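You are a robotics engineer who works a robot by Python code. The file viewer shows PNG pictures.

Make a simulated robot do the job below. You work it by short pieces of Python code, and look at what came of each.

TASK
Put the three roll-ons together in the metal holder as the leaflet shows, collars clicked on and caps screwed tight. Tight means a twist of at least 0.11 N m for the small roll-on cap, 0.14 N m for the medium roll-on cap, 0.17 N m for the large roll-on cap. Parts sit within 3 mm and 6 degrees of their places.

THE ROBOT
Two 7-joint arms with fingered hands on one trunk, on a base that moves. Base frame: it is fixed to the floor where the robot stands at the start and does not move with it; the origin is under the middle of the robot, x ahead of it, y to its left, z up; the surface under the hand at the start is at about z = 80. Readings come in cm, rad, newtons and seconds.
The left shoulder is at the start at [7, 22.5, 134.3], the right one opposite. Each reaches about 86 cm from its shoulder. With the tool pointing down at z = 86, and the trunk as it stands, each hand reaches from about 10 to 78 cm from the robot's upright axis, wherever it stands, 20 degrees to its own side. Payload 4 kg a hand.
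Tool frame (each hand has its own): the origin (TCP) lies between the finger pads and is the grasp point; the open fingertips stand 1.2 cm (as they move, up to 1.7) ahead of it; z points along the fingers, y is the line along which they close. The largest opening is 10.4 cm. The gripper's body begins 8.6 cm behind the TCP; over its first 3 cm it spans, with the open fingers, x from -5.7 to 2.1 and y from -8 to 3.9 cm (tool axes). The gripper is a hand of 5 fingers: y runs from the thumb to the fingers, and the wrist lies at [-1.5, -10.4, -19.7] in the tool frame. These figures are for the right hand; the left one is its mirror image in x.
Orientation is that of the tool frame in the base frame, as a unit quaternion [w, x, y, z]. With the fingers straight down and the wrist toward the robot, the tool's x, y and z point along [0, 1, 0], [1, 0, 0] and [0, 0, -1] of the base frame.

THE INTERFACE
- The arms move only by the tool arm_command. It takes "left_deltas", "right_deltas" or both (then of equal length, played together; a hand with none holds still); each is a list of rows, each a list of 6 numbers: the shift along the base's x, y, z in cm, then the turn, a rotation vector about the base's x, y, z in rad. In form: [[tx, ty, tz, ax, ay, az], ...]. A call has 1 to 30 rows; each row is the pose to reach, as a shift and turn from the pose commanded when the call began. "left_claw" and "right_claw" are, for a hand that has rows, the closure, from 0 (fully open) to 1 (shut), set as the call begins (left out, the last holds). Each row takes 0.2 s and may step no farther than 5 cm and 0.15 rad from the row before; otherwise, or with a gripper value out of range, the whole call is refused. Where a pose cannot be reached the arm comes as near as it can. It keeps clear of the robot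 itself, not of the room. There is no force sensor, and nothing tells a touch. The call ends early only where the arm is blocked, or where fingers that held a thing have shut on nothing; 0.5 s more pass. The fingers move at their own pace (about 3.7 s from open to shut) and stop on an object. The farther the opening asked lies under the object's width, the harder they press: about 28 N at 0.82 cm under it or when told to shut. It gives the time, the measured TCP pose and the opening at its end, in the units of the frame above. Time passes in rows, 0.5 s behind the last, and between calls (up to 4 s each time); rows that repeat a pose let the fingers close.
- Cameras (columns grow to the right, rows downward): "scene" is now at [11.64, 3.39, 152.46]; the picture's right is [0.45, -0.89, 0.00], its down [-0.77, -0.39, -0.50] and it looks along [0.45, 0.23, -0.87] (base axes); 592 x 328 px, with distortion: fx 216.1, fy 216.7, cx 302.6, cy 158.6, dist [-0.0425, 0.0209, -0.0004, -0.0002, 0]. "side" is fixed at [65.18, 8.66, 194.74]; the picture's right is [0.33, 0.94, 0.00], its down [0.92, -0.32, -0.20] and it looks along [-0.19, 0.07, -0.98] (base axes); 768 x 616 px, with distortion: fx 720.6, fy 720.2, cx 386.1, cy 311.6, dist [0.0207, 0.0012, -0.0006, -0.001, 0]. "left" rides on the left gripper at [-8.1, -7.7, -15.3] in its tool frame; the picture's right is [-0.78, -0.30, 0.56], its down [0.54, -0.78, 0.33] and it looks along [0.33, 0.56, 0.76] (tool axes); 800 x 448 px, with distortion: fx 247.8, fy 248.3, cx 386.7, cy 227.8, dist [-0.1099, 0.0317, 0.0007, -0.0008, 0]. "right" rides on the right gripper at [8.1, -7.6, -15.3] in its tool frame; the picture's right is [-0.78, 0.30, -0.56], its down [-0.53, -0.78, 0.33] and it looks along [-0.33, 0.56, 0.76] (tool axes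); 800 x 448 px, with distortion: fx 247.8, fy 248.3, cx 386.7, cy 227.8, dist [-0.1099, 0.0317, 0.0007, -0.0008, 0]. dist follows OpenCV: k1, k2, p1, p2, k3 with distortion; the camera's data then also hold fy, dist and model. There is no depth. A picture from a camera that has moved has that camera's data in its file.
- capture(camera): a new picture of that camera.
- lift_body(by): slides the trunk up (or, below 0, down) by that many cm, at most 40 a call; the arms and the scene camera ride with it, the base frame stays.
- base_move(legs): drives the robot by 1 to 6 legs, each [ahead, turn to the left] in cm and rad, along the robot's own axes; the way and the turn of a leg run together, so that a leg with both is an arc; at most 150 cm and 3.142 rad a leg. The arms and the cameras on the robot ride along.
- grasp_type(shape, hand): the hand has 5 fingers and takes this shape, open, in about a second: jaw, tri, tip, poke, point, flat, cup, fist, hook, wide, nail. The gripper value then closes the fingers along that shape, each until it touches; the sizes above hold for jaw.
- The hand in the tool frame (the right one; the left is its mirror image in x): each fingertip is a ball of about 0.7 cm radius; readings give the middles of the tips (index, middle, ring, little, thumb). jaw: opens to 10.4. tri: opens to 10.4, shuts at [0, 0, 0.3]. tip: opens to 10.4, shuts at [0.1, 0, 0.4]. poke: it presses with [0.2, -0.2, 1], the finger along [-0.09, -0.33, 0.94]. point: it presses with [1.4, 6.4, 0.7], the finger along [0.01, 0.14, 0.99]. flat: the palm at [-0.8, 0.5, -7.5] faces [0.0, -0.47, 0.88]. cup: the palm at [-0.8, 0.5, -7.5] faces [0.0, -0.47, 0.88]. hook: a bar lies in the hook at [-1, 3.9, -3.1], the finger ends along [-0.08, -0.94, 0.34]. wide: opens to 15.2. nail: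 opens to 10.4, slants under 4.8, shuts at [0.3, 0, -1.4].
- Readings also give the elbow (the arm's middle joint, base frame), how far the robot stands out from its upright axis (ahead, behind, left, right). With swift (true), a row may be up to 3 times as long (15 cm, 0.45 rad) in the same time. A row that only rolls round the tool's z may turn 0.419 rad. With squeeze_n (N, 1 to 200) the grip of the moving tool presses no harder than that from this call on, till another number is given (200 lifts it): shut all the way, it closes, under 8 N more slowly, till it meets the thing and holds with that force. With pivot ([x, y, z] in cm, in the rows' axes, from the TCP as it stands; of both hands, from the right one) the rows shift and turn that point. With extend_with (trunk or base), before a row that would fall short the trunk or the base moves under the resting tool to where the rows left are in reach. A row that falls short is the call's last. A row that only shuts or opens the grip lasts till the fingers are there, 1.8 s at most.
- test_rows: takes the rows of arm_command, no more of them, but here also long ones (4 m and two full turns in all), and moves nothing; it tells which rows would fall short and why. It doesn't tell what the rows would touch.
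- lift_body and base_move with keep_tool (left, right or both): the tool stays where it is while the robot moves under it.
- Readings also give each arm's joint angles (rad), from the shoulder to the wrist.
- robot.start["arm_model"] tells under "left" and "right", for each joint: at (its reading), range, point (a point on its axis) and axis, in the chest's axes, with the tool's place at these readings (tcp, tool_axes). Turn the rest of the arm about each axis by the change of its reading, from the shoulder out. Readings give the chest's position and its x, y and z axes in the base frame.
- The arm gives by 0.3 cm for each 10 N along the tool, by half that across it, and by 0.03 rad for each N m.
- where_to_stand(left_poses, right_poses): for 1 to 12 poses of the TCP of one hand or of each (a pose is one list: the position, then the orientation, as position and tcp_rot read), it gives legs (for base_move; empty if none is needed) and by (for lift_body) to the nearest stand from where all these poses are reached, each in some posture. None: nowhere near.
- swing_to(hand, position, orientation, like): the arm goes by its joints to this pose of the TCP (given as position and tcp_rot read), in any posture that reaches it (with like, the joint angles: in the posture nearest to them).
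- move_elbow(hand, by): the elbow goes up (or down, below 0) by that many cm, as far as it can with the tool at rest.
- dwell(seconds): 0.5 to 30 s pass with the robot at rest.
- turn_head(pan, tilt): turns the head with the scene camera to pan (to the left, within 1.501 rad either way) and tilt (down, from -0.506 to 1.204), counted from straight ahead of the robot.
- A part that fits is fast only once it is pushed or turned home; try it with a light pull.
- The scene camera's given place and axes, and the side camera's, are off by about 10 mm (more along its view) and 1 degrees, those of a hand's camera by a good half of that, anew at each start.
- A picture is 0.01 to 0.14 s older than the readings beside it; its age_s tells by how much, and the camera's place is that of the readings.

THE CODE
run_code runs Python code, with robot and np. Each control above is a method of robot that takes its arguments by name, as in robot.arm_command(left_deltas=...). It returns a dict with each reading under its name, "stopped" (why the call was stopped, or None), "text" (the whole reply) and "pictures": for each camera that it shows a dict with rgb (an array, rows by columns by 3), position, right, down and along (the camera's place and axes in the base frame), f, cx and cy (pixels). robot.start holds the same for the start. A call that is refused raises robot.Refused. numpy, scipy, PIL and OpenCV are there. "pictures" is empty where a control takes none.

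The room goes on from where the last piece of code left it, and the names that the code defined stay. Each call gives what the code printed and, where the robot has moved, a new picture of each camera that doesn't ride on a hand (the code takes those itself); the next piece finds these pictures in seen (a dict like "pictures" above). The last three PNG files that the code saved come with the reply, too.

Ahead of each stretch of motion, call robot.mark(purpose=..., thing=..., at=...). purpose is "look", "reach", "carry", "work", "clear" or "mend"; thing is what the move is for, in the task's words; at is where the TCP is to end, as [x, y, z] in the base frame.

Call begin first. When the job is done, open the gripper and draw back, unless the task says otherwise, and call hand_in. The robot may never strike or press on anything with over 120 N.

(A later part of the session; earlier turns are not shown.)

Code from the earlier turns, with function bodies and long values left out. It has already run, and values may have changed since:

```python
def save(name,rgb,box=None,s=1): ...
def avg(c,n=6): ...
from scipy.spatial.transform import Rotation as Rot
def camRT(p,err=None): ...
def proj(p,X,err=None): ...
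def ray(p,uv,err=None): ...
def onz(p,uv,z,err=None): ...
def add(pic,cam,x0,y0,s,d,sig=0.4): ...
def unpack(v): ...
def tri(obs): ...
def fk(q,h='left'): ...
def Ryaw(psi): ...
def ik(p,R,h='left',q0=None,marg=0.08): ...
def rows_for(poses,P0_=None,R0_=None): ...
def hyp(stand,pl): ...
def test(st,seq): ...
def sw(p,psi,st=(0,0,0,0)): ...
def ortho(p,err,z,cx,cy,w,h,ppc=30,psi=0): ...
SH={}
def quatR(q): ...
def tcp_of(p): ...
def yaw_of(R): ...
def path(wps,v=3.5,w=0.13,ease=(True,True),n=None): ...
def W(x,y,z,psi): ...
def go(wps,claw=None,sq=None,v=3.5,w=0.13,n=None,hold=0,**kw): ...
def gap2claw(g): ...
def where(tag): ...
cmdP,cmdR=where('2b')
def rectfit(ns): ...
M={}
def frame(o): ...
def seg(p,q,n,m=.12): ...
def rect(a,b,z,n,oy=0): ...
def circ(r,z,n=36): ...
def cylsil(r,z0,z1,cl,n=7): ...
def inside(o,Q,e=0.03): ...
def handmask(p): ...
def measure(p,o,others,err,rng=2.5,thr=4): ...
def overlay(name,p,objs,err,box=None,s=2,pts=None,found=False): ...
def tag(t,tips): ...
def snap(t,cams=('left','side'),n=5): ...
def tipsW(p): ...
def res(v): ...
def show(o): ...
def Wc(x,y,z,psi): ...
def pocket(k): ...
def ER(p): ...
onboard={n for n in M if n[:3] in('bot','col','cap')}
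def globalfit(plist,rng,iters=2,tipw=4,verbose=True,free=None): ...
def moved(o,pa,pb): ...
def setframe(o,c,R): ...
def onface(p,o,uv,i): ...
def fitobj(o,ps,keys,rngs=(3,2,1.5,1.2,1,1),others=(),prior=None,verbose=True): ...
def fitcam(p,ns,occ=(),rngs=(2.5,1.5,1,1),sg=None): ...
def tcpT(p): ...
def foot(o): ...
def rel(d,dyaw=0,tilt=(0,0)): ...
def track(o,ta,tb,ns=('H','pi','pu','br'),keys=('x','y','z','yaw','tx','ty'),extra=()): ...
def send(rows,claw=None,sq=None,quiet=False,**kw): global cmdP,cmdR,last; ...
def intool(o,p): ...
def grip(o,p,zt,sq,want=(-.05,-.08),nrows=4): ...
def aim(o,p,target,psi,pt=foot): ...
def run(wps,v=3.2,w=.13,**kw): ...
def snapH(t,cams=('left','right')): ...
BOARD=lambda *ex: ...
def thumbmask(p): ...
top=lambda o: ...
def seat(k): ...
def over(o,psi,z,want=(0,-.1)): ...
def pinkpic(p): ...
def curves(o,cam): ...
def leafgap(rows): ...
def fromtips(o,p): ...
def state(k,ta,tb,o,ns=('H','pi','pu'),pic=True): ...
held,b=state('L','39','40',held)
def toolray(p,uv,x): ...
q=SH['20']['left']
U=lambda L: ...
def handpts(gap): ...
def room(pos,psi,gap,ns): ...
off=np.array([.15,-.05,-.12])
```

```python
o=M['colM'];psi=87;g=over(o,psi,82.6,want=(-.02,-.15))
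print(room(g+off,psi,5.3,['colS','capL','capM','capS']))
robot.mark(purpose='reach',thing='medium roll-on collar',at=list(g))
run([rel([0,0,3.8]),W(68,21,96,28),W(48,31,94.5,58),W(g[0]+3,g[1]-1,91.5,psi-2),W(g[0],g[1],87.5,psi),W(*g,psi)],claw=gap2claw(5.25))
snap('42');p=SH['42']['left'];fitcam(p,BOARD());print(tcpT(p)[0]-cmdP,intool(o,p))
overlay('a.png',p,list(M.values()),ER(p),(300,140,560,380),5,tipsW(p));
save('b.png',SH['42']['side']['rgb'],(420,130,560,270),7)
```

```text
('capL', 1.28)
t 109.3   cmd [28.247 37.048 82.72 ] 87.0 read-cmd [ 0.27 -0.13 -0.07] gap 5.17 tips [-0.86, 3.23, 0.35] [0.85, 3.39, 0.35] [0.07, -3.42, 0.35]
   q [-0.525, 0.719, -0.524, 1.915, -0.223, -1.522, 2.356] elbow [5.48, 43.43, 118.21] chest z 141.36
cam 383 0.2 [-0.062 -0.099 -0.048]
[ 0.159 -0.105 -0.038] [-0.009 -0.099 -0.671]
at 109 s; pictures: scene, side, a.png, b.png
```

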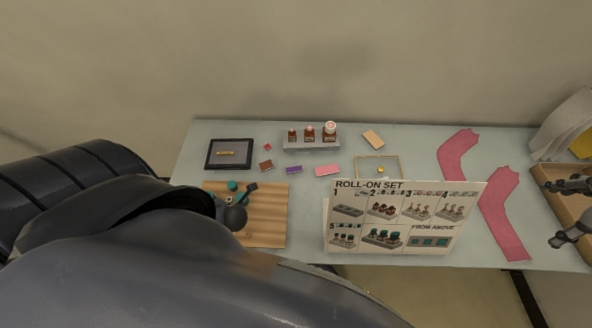

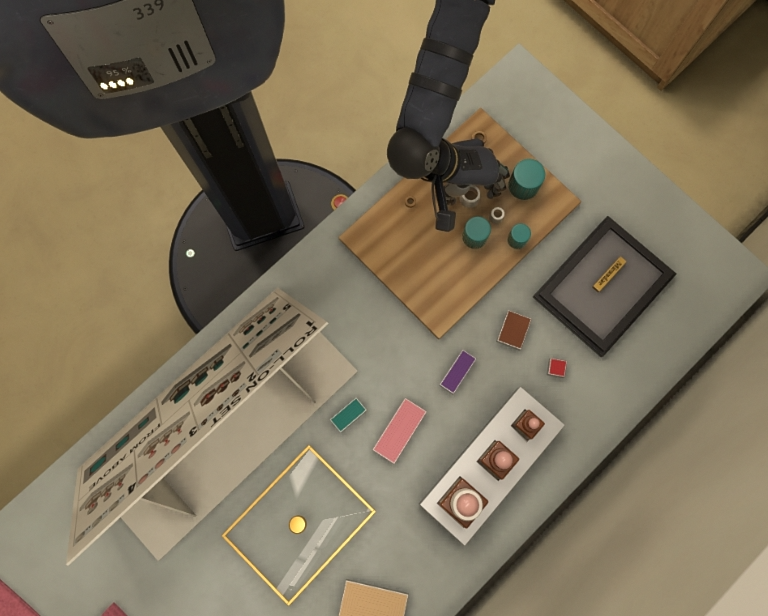

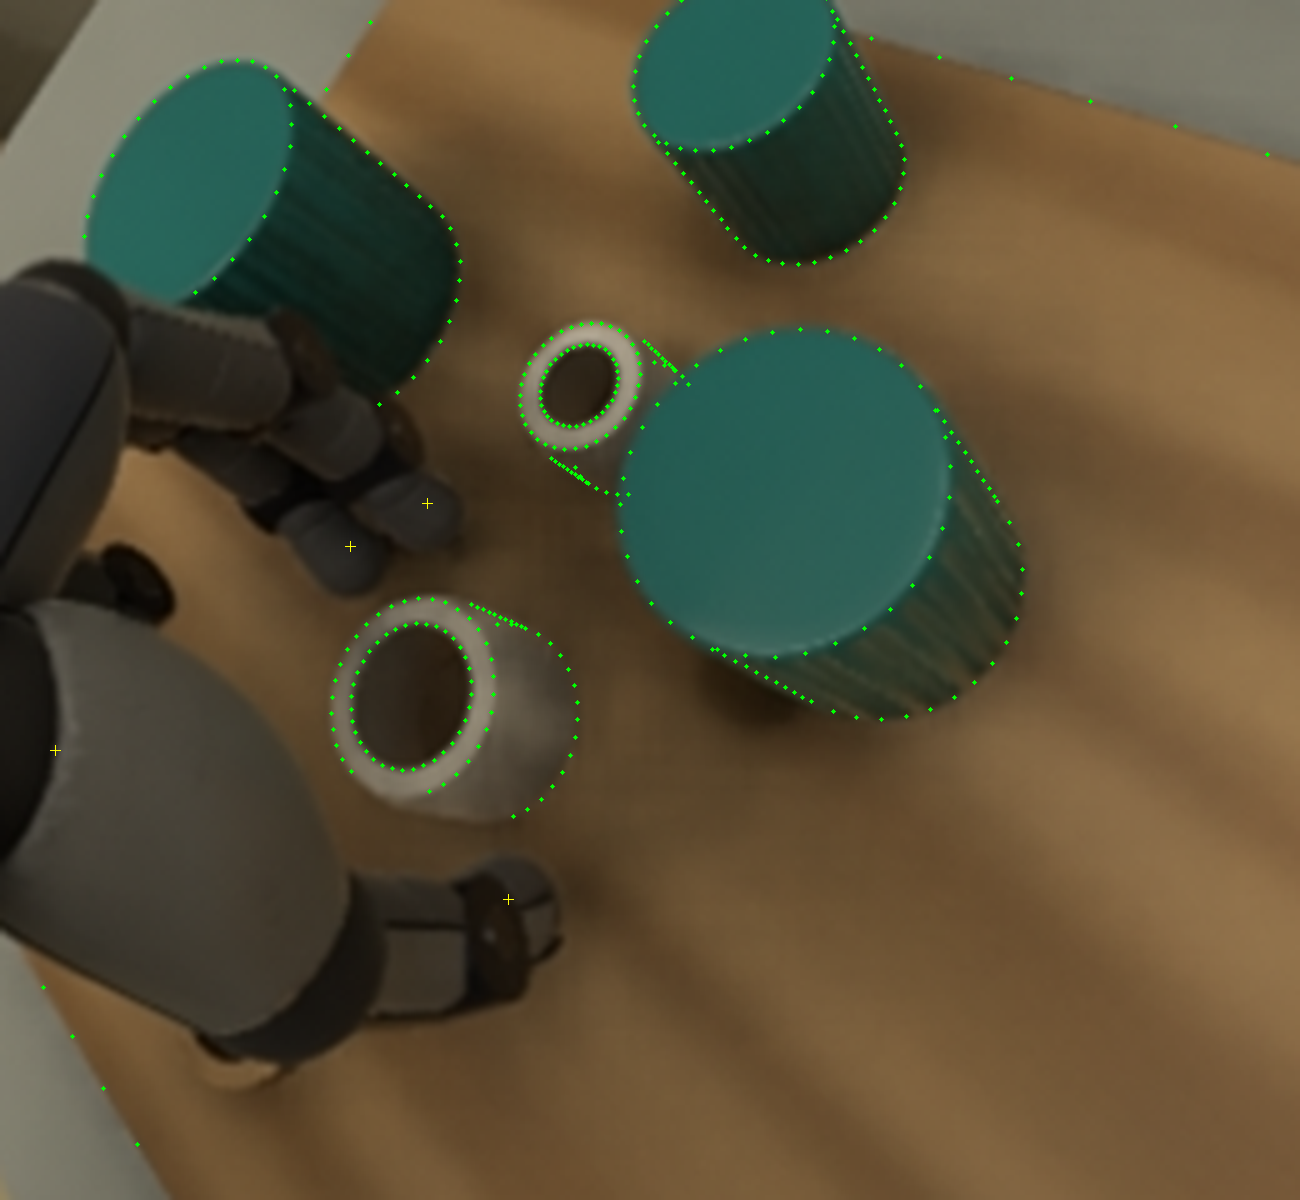

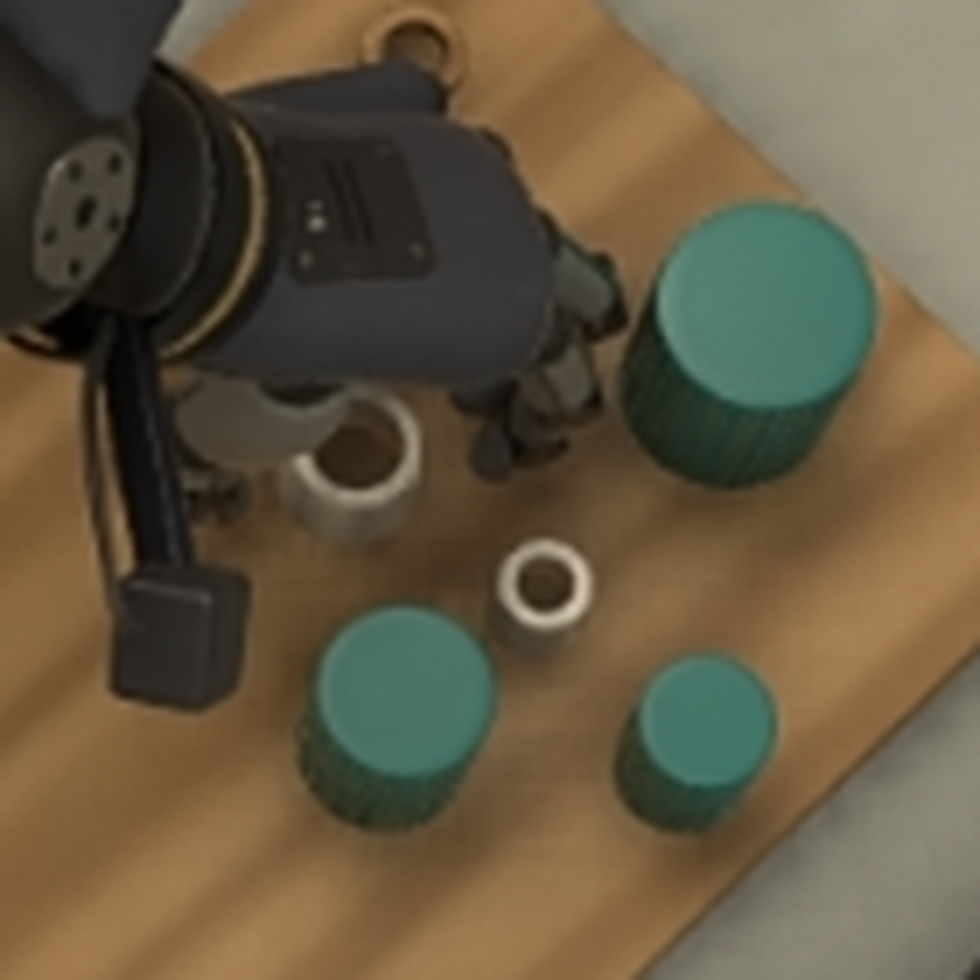

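```python
send([[0]*6],claw=1,sq=24,quiet=True)
snap('43');p=SH['43']['left'];fitcam(p,BOARD('colM'));thumbmask(p)
held=fitobj(fromtips(o,p),[p],['x','y','z','tx','ty'],rngs=(2,1.5,1,1,1),prior=dict(z=.05,tx=.05,ty=.05));print(intool(held,p),(foot(held)-tcpT(p)[0])@tcpT(p)[1])
overlay('b.png',p,[held],ER(p),(330,210,470,350),5,tipsW(p));
assert np.hypot(held['tx'],held['ty'])<.04 and last['left_finger_gap']>1.5
onboard.discard('colM')
OFFH=np.array([.1,0,-.03])
g=aim(held,p,top(M['botM'])+[0,0,1.9],30);print(g)
robot.mark(purpose='carry',thing='medium roll-on collar',at=[g[0],g[1],g[2]-2.7])
wps=[rel([0,0,5]),W(33,36,91.5,82),W(48,31,95,58),W(65,26.5,96.5,32),W(g[0],g[1],g[2]+1.8,30),W(*g,30)]
assert leafgap(path(wps,3.2))>3
run(wps)
p=snapH('44');thumbmask(p);held=track(held,'43','44',ns=('H','pi','pu','botL','botM','colL'));print(foot(held)-top(M['botM']))
b=fitobj(M['botM'],[p,SH['43']['side'],SH['33']['left']],['x','y','z','yaw'],rngs=(1.5,1,1),others=[M['H'],held,M['balM']]);print(top(M['botM']))
overlay('a.png',p,[M['H'],M['botL'],M['colL'],M['botM'],M['balM'],held],ER(p),(320,160,560,350),6,tipsW(p));
```

```text
t 111.2   cmd [28.247 37.048 82.72 ] 87.0 read-cmd [ 0.25 -0.13 -0.05] gap 2.38 tips [-0.94, 1.64, 0.41] [0.92, 1.75, 0.35] [0.14, -2.21, 0.26]
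cam 290 0.2 [-0.059 -0.102 -0.058]
fit [(75, 0.1)] {'x': (28.377, 0.024), 'y': (36.81, 0.028), 'z': (83.353, 0.046), 'tx': (0.005, 0.013), 'ty': (0.014, 0.01)}
[ 0.    -0.139 -0.666] [ 0.038 -0.12   1.717]
[70.324 25.284 93.237]
t 115.5   cmd [70.324 25.284 93.237] 30.0 read-cmd [0.18 0.09 0.  ] gap 2.1 tips [-0.92, 1.68, 0.43] [0.79, 1.88, 0.23] [-0.02, -2.25, 0.27]
   q [0.536, 0.466, -0.761, 1.367, 0.098, -1.229, 1.18] elbow [33.55, 36.25, 116.27] chest z 141.4
cam 339 0.2 [ 0.055 -0.027  0.015]
carried [70.293 25.327 93.896]
fit [(60, 0.15)] {'x': (70.312, 0.02), 'y': (25.283, 0.051), 'z': (93.892, 0.067), 'tx': (0.032, 0.011), 'ty': (0.007, 0.012)}
tcp [70.41  25.397 93.23 ] off cmd [ 0.086  0.113 -0.007] in tool [-0.049 -0.143 -0.662]
[-0.007  0.101  1.92 ]
fit [(81, 0.3), (7, 0.1), (72, 0.3)] {'x': (70.252, 0.012), 'y': (25.228, 0.011), 'z': (89.64, 0.037), 'yaw': (29.015, 0.322)}
[70.301 25.258 89.59 ]
at 115 s; pictures: scene, side, b.png, a.png
```

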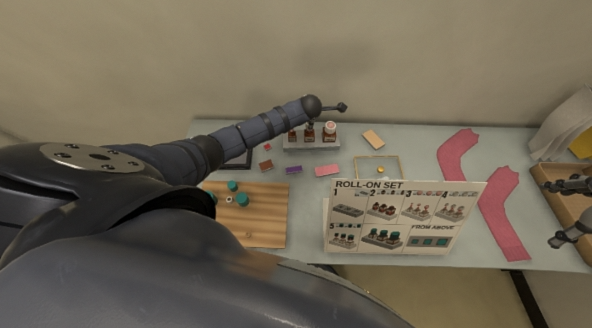

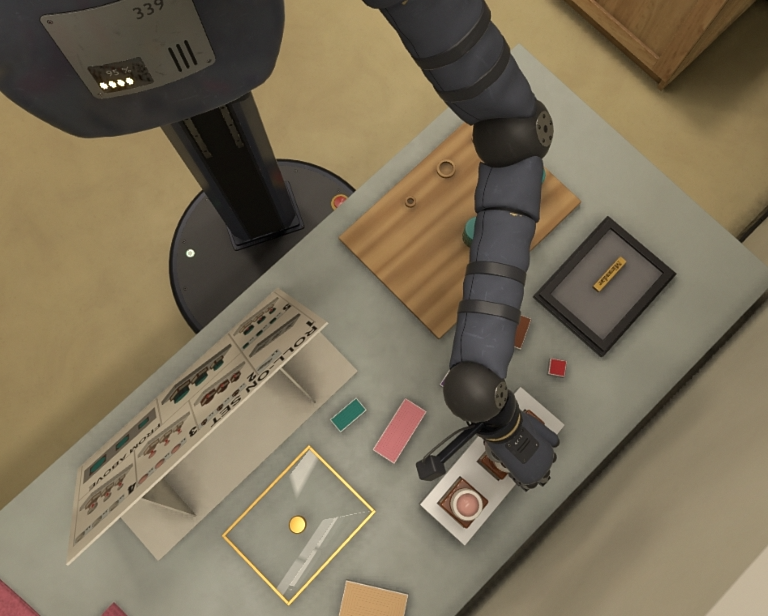

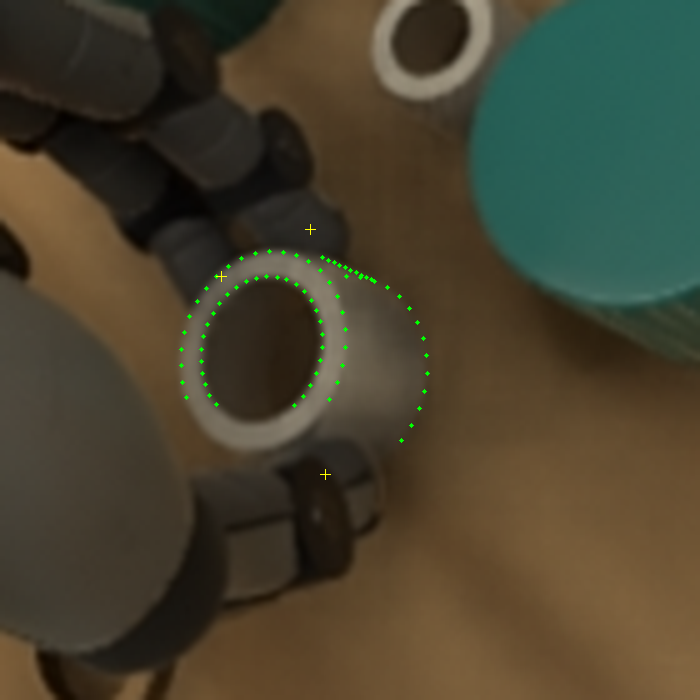

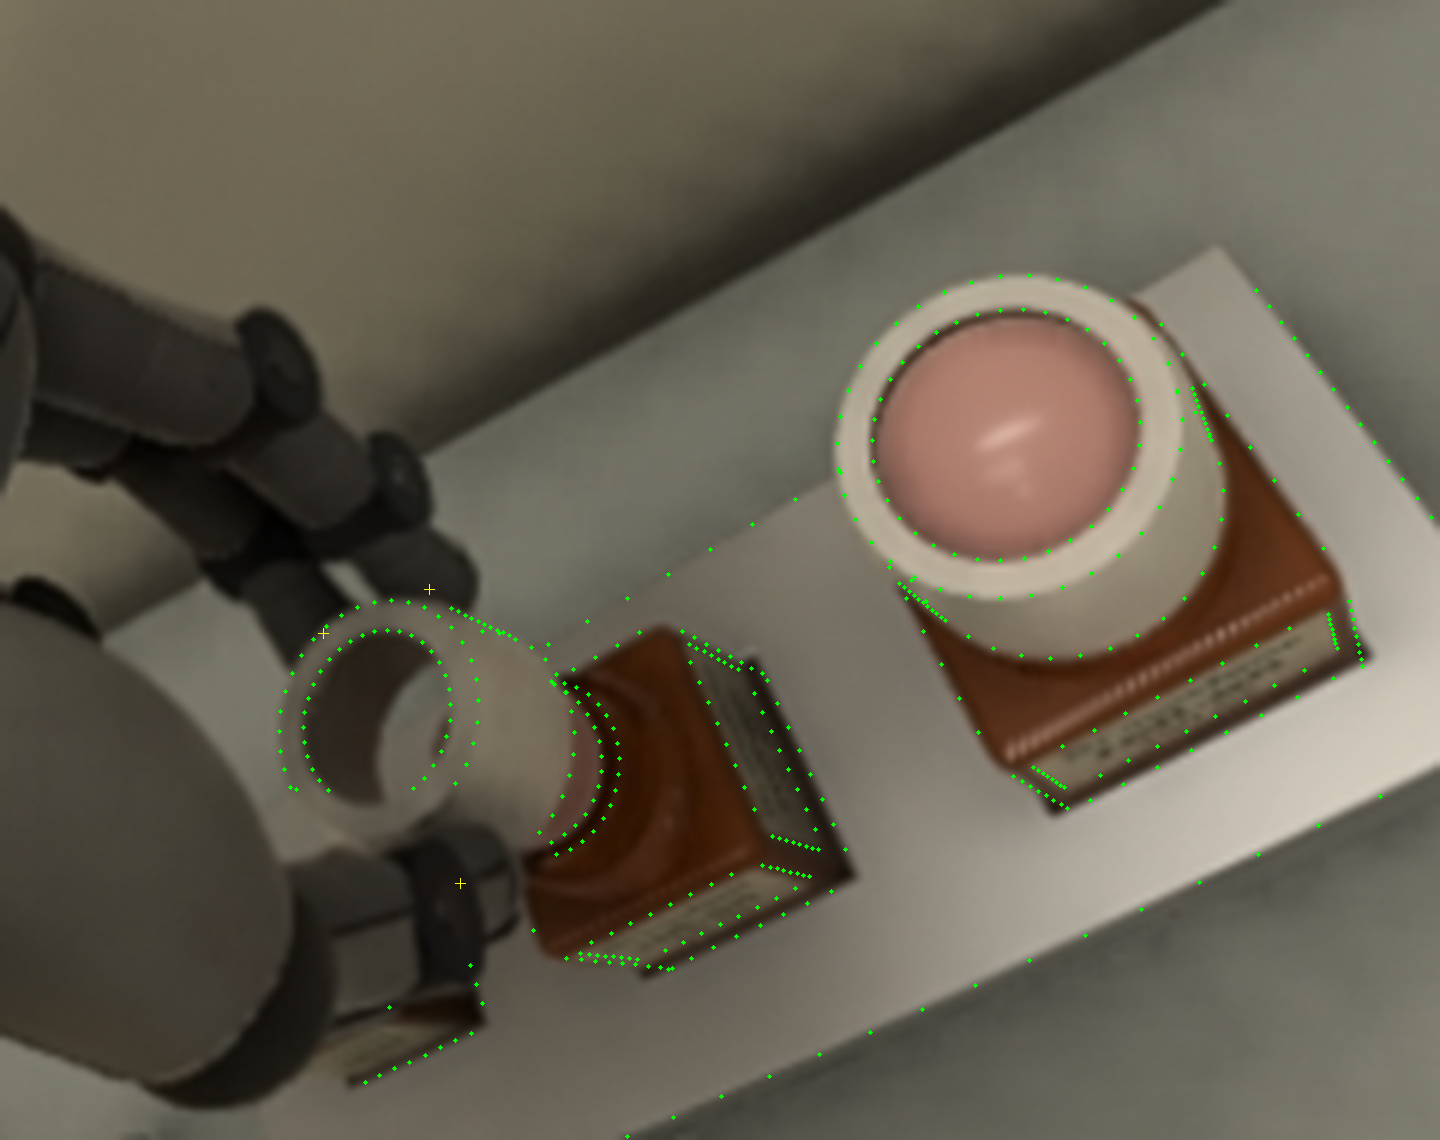

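```python
M['botM']=dict(b,x=70.28,y=25.245,z=89.61)
def bring(o,p,target,level=.8):
    T,Rt=tcpT(p);D=Rot.from_rotvec([-o['tx']*level,-o['ty']*level,0]).as_matrix()
    d=np.array(target)-(T+D@(foot(o)-T));return d,(-o['tx']*level,-o['ty']*level)
d,tl=bring(held,p,top(M['botM'])+[0,0,.25]);print(d,tl)
go([rel([d[0],d[1],-.5],0,tl),rel(d,0,tl)],v=.8,quiet=True)
p=snapH('45');thumbmask(p);held=track(held,'44','45',ns=('H','pi','pu','botL','botM','colL'));print(foot(held)-top(M['botM']))
overlay('a.png',p,[M['H'],M['botM'],held,M['balM']],ER(p),(320,200,490,350),6,tipsW(p));
```

```text
[-0.024 -0.07  -1.651] (np.float64(-0.025318657885430085), np.float64(-0.005859057327901347))
t 116.7   cmd [70.299 25.214 91.586] 30.0 read-cmd [ 0.17 -0.13 -0.01] gap 2.21 tips [-0.92, 1.68, 0.43] [0.84, 1.8, 0.42] [-0.02, -2.25, 0.27]
cam 301 0.3 [0.023 0.038 0.011]
carried [70.332 24.986 92.246]
fit [(71, 0.1)] {'x': (70.33, 0.018), 'y': (24.977, 0.043), 'z': (92.244, 0.063), 'tx': (0.011, 0.009), 'ty': (0.003, 0.01)}
tcp [70.436 25.085 91.582] off cmd [ 0.137 -0.13  -0.004] in tool [-0.055 -0.149 -0.66 ]
[ 0.043 -0.242  0.251]
at 117 s; pictures: scene, side, a.png
```

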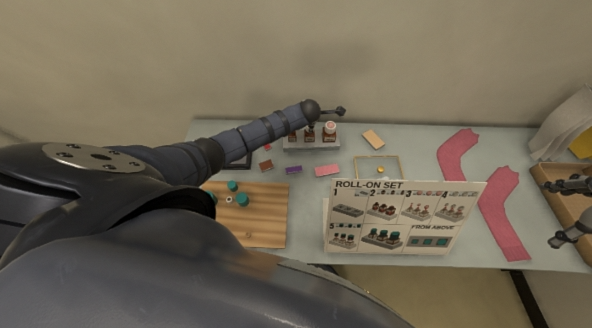

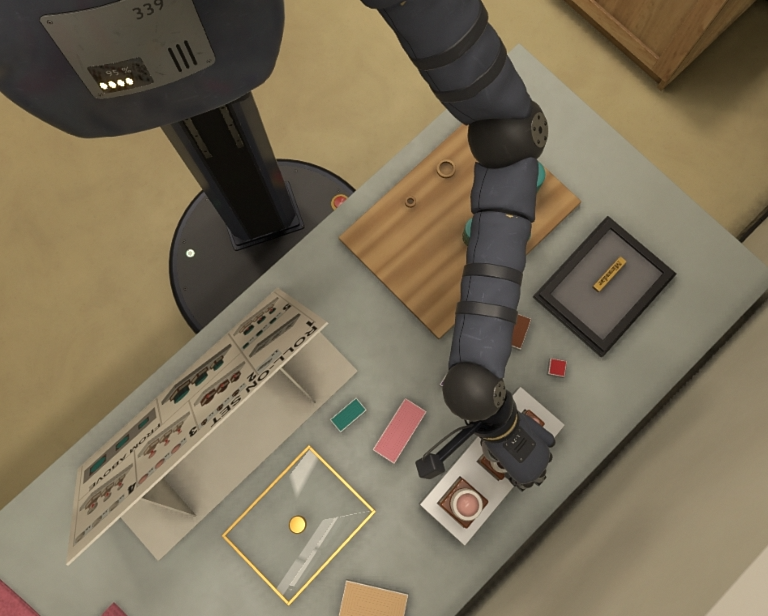

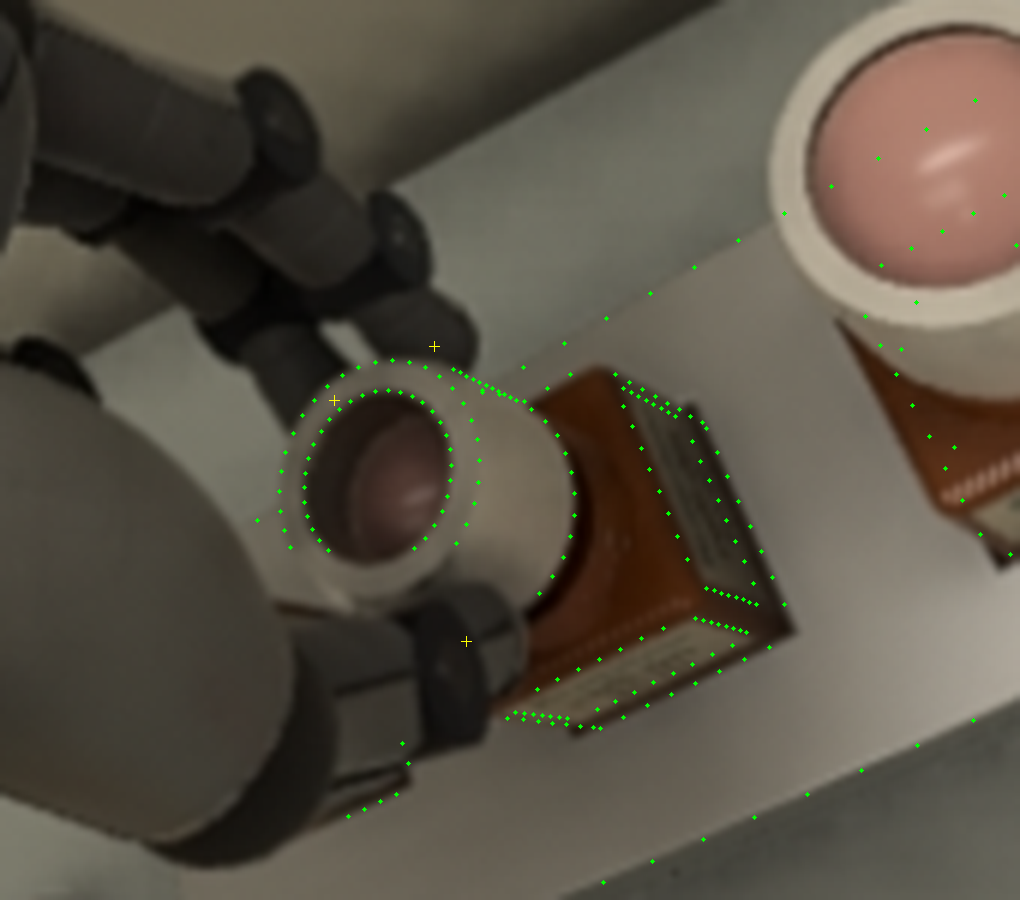

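```python
go([rel([-.03,.16,-.1])],n=2,quiet=True)
p=snapH('46');thumbmask(p);held=track(held,'45','46',ns=('H','pi','pu','botL','botM','colL'));e=foot(held)-top(M['botM']);print(e)
```

```text
t 117.4   cmd [70.269 25.374 91.486] 30.0 read-cmd [ 0.24 -0.17  0.  ] gap 2.21 tips [-0.92, 1.68, 0.43] [0.84, 1.8, 0.42] [-0.02, -2.25, 0.27]
cam 306 0.3 [-0.028 -0.041 -0.021]
carried [70.259 25.188 92.136]
fit [(70, 0.1)] {'x': (70.258, 0.018), 'y': (25.185, 0.044), 'z': (92.135, 0.064), 'tx': (0.008, 0.009), 'ty': (0.003, 0.01)}
tcp [70.365 25.295 91.474] off cmd [ 0.096 -0.079 -0.012] in tool [-0.057 -0.152 -0.658]
[-0.03  -0.041  0.142]
at 117 s; pictures: scene, side
```

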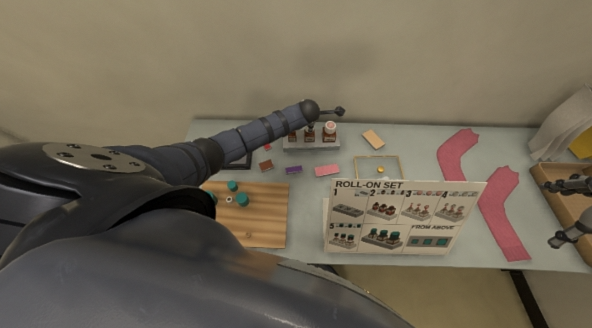

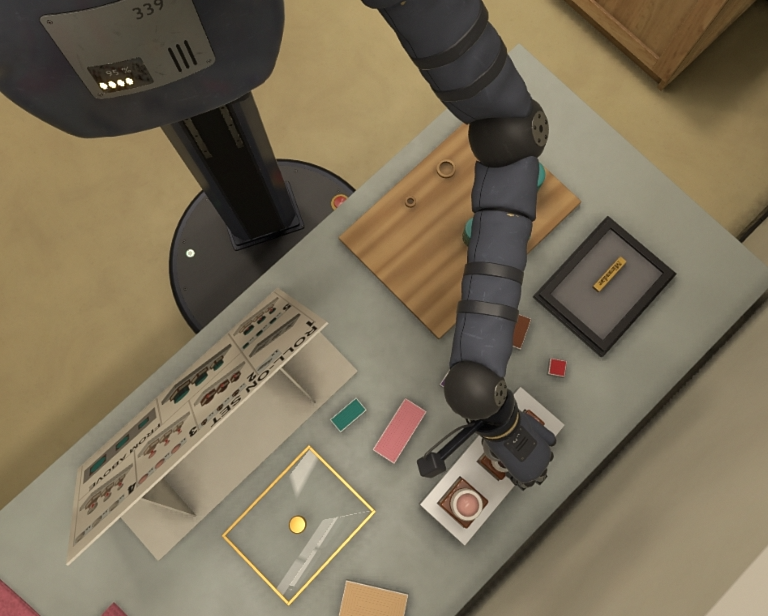

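```python
robot.mark(purpose='work',thing='medium roll-on collar',at=[70.3,25.4,90.5])
NS=('H','pi','pu','botL','colL')
go([rel([.02,.02,-1.6])],v=.4,quiet=True)
p=snapH('47');held0=held
def state(k,tb,o,ns,lift=0,pic=True):
    p=snapH(tb);thumbmask(p);fitcam(p,ns,[o])
    c=top(M['bot'+k]);o=dict(o,x=c[0],y=c[1],z=c[2]-.81+o['h']+lift)
    o=fitobj(o,[p],['x','y','z','tx','ty'],rngs=(2.5,2,1.5,1,1,1),others=[M['H'],dict(M['bal'+k],z=M['bal'+k]['z']+lift)],prior=dict(x=.15,y=.15,z=.2,tx=.03,ty=.03))
    b=fitobj(dict(M['bot'+k],z=c[2]+lift),[p],['x','y','z','yaw'],rngs=(2,1.5,1,1),others=[M['H'],o],prior=dict(x=.07,y=.07,z=.3))
    T,Rt=tcpT(p);print('tcp-cmd',T-cmdP,'in tool',intool(o,p),'foot-neck',foot(o)-c,'bottle moved',top(b)-c)
    if pic: overlay(pic,p,[M['H'],b,o,M['botL'],M['colL']],ER(p),(320,200,490,350),5,tipsW(p))
    return o,b
held,b=state('M','47',held,NS,pic='a.png')
sag=tcpT(SH['47']['left'])[0][2]-cmdP[2]
if sag<.75 and abs(foot(held)[2]-M['botM']['z']+.8)<.15:
    go([rel([0,0,sag+.6])],n=4,quiet=True)
    h2,b2=state('M','48',held,NS,lift=.5,pic='b.png')
```

```text
t 119.1   cmd [70.289 25.394 89.886] 30.0 read-cmd [ 0.14 -0.13  0.62] gap 2.15 tips [-0.8, 1.74, 0.44] [0.84, 1.73, 0.35] [-0.04, -2.32, 0.27]
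cam 253 0.2 [-0.023 -0.091 -0.02 ]
fit [(72, 0.2)] {'x': (70.249, 0.021), 'y': (25.205, 0.051), 'z': (91.163, 0.076), 'tx': (0.008, 0.01), 'ty': (-0.008, 0.011)}
fit [(60, 0.2)] {'x': (70.238, 0.015), 'y': (25.203, 0.041), 'z': (89.584, 0.1), 'yaw': (29.111, 0.472)}
tcp-cmd [ 0.129 -0.067  0.49 ] in tool [-0.044 -0.208 -0.786] foot-neck [-0.013 -0.02  -0.83 ] bottle moved [-0.042 -0.042 -0.026]
t 120.3   cmd [70.289 25.394 90.976] 30.0 read-cmd [ 0.11 -0.01 -0.06] gap 2.13 tips [-0.8, 1.74, 0.44] [0.94, 1.67, 0.39] [-0.04, -2.32, 0.27]
cam 242 0.2 [-0.075  0.039 -0.071]
fit [(72, 0.1)] {'x': (70.123, 0.021), 'y': (25.275, 0.052), 'z': (91.63, 0.079), 'tx': (-0.008, 0.01), 'ty': (-0.02, 0.011)}
fit [(54, 0.2)] {'x': (70.223, 0.016), 'y': (25.207, 0.04), 'z': (90.016, 0.099), 'yaw': (29.356, 0.488)}
tcp-cmd [ 0.043 -0.003 -0.112] in tool [-0.015 -0.244 -0.765] foot-neck [-0.11   0.011 -0.362] bottle moved [-0.057 -0.038  0.406]
at 120 s; pictures: scene, side, a.png, b.png
```

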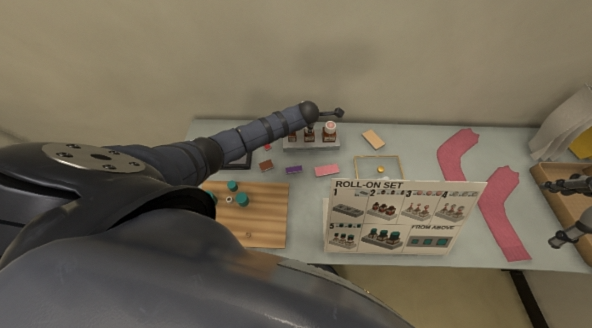

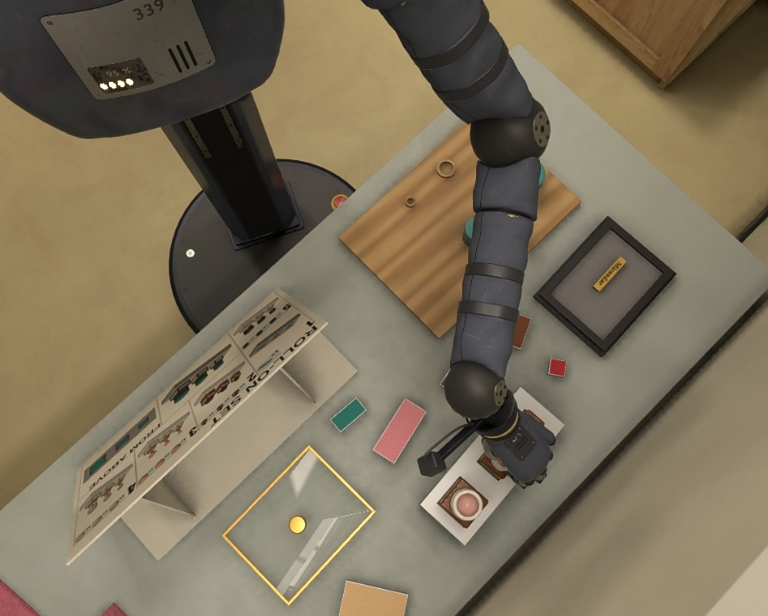

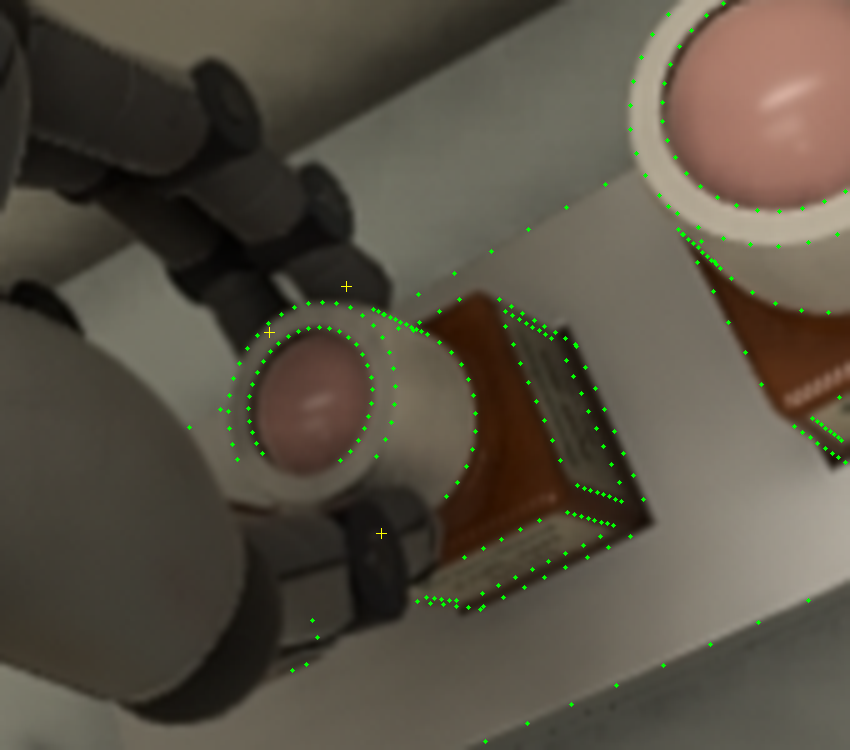

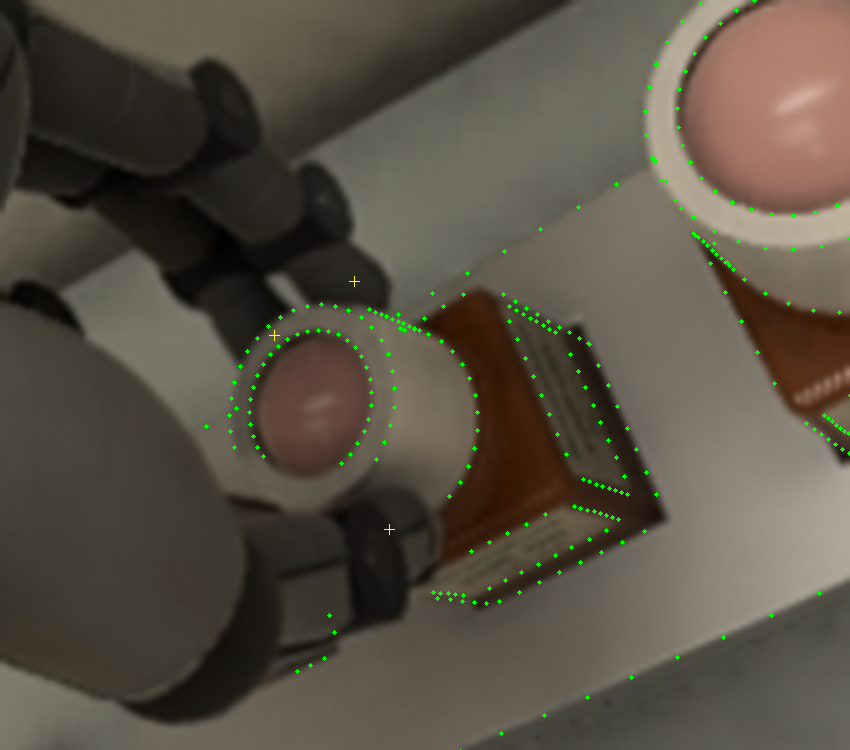

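```python
go([rel([.05,0,-.6])],n=3,quiet=True)
robot.mark(purpose='clear',thing='medium roll-on collar',at=[70.3,25.4,94])
send([[0]*6],claw=gap2claw(4.5),quiet=True)
M['colM'],b=state('M','49',held,NS,pic='a.png');M['botM']=dict(b,z=M['botM']['z'])
o=M['colS'];psi=68;off=np.array([.14,-.1,-.06]);g=over(o,psi,86.8,want=(-.3,-.08))
print([room(over(o,ps,82.35,want=(-.3,-.08))+off,ps,3.4,['capL','capM','capS']) for ps in(64,66,68,70,72)],room(g+off,psi,4.5,['capL','capM','capS']))
robot.mark(purpose='reach',thing='small roll-on collar',at=[g[0],g[1],82.3])
run([rel([0,0,3.3]),W(64,28,95,33),W(g[0]+4,g[1]-1,91.5,psi-2),W(g[0],g[1],88.5,psi),W(*g,psi)])
snap('50');p=SH['50']['left'];fitcam(p,BOARD());print(tcpT(p)[0]-cmdP,intool(o,p))
overlay('b.png',p,list(M.values()),ER(p),(300,160,560,400),4,tipsW(p));
```

```text
t 121.4   cmd [70.339 25.394 90.376] 30.0 read-cmd [ 0.1  -0.01  0.08] gap 2.24 tips [-0.8, 1.74, 0.44] [0.94, 1.67, 0.39] [-0.04, -2.32, 0.27]
t 122.9   cmd [70.339 25.394 90.376] 30.0 read-cmd [ 0.08  0.06 -0.17] gap 4.6 tips [-0.77, 2.97, 0.45] [0.89, 2.9, 0.44] [0.01, -3.08, 0.3]
cam 236 0.2 [-0.127  0.055  0.027]
fit [(83, 0.2)] {'x': (70.246, 0.015), 'y': (25.158, 0.046), 'z': (91.209, 0.07), 'tx': (0.012, 0.01), 'ty': (-0.009, 0.009)}
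fit [(51, 0.1)] {'x': (70.248, 0.017), 'y': (25.204, 0.042), 'z': (89.578, 0.103), 'yaw': (28.799, 0.483)}
tcp-cmd [ 0.037  0.05  -0.102] in tool [-0.206 -0.261 -0.929] foot-neck [-0.011 -0.059 -0.783] bottle moved [-0.032 -0.041 -0.032]
[('capL', 0.07), ('capL', 0.07), ('capL', 0.07), ('capL', 0.08), ('capL', 0.1)] ('capM', 1.55)
t 127.0   cmd [32.604 40.233 86.86 ] 68.0 read-cmd [ 0.03 -0.03 -0.12] gap 4.6 tips [-0.77, 2.97, 0.45] [0.91, 3.08, 0.41] [0.01, -3.08, 0.3]
   q [-0.539, 0.949, -0.51, 2.023, -0.18, -1.374, 2.18] elbow [8.06, 48.75, 123.37] chest z 141.33
cam 283 0.2 [-0.048  0.02   0.02 ]
[ 0.013 -0.088 -0.178] [-0.422 -0.039  3.786]
at 127 s; pictures: scene, side, a.png, b.png
```

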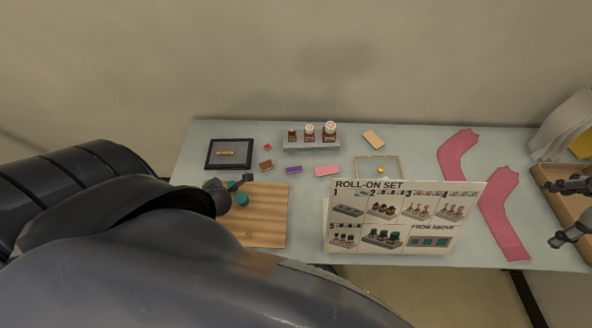

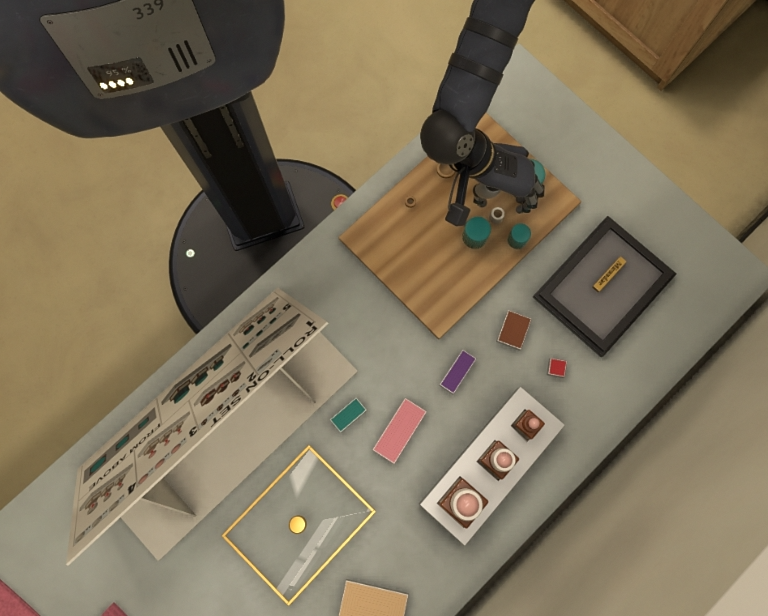

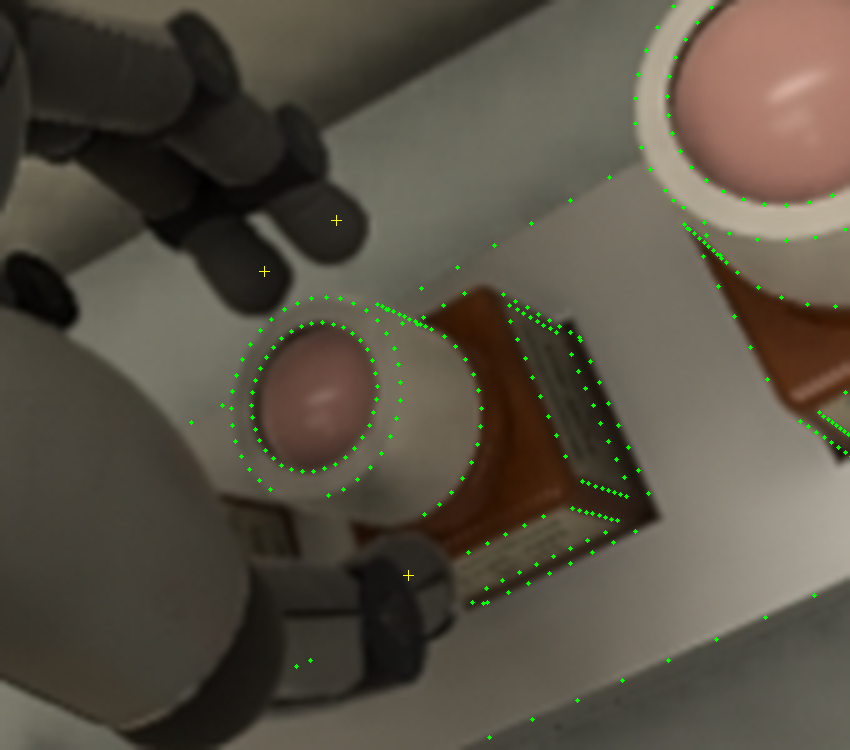

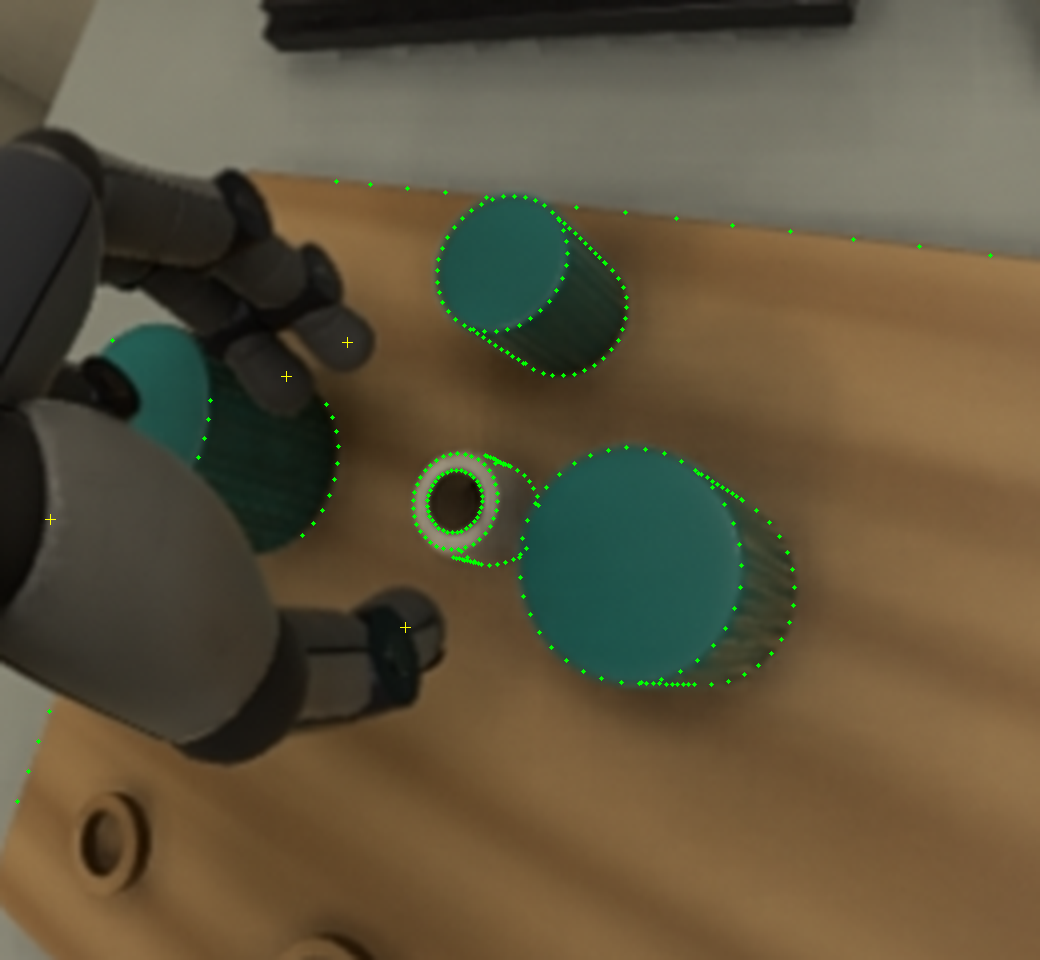

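```python
for wx in(0,-.1,-.2): print(wx,[room(over(o,ps,82.45,want=(wx,0.05))+off,ps,3.3,['capL','capM','capS']) for ps in(66,68,70)])
T,Rt=tcpT(p);d=Rt@(intool(o,p)-[-.15,0,-.45]);print(d)
def capcheck(p,ns=('capL','capM','capS')):
    out={}
    for n in ns:
        c=fitobj(M[n],[p],['x','y'],rngs=(3,2,1,1),others=[M[k] for k in onboard if k!=n],verbose=False);out[n]=np.round(top(c)-top(M[n]),2)[:2]
    print(out);return max(np.linalg.norm(v) for v in out.values())
go([rel([d[0]*.5,d[1]*.5,-1]),rel([d[0],d[1],d[2]+1.2])],claw=gap2claw(3.3),v=.8,quiet=True)
snap('51');p=SH['51']['left'];fitcam(p,['board','br','pu','colS']);print(tcpT(p)[0]-cmdP,intool(o,p));m=capcheck(p)
overlay('a.png',p,list(M.values()),ER(p),(300,160,560,400),4,tipsW(p));
save('b.png',SH['51']['side']['rgb'],(440,130,580,270),7)
```

```text
0 [('capS', 0.06), ('capS', 0.18), ('capM', 0.15)]
-0.1 [('capS', 0.16), ('capS', 0.28), ('capM', 0.24)]
-0.2 [('capL', 0.25), ('capL', 0.26), ('capL', 0.27)]
[ 0.236 -0.143 -4.236]
t 128.7   cmd [32.839 40.09  83.824] 68.0 read-cmd [0.16 0.17 0.03] gap 2.99 tips [-0.81, 2.34, 0.45] [0.97, 2.42, 0.41] [-0.05, -2.46, 0.28]
cam 126 0.2 [-0.056  0.044  0.056]
[ 0.039  0.037 -0.02 ] [-0.174 -0.125  0.907]
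{'capL': array([-0.04,  0.04]), 'capM': array([-0.  ,  0.01]), 'capS': array([0.02, 0.03])}
at 129 s; pictures: scene, side, a.png, b.png
```

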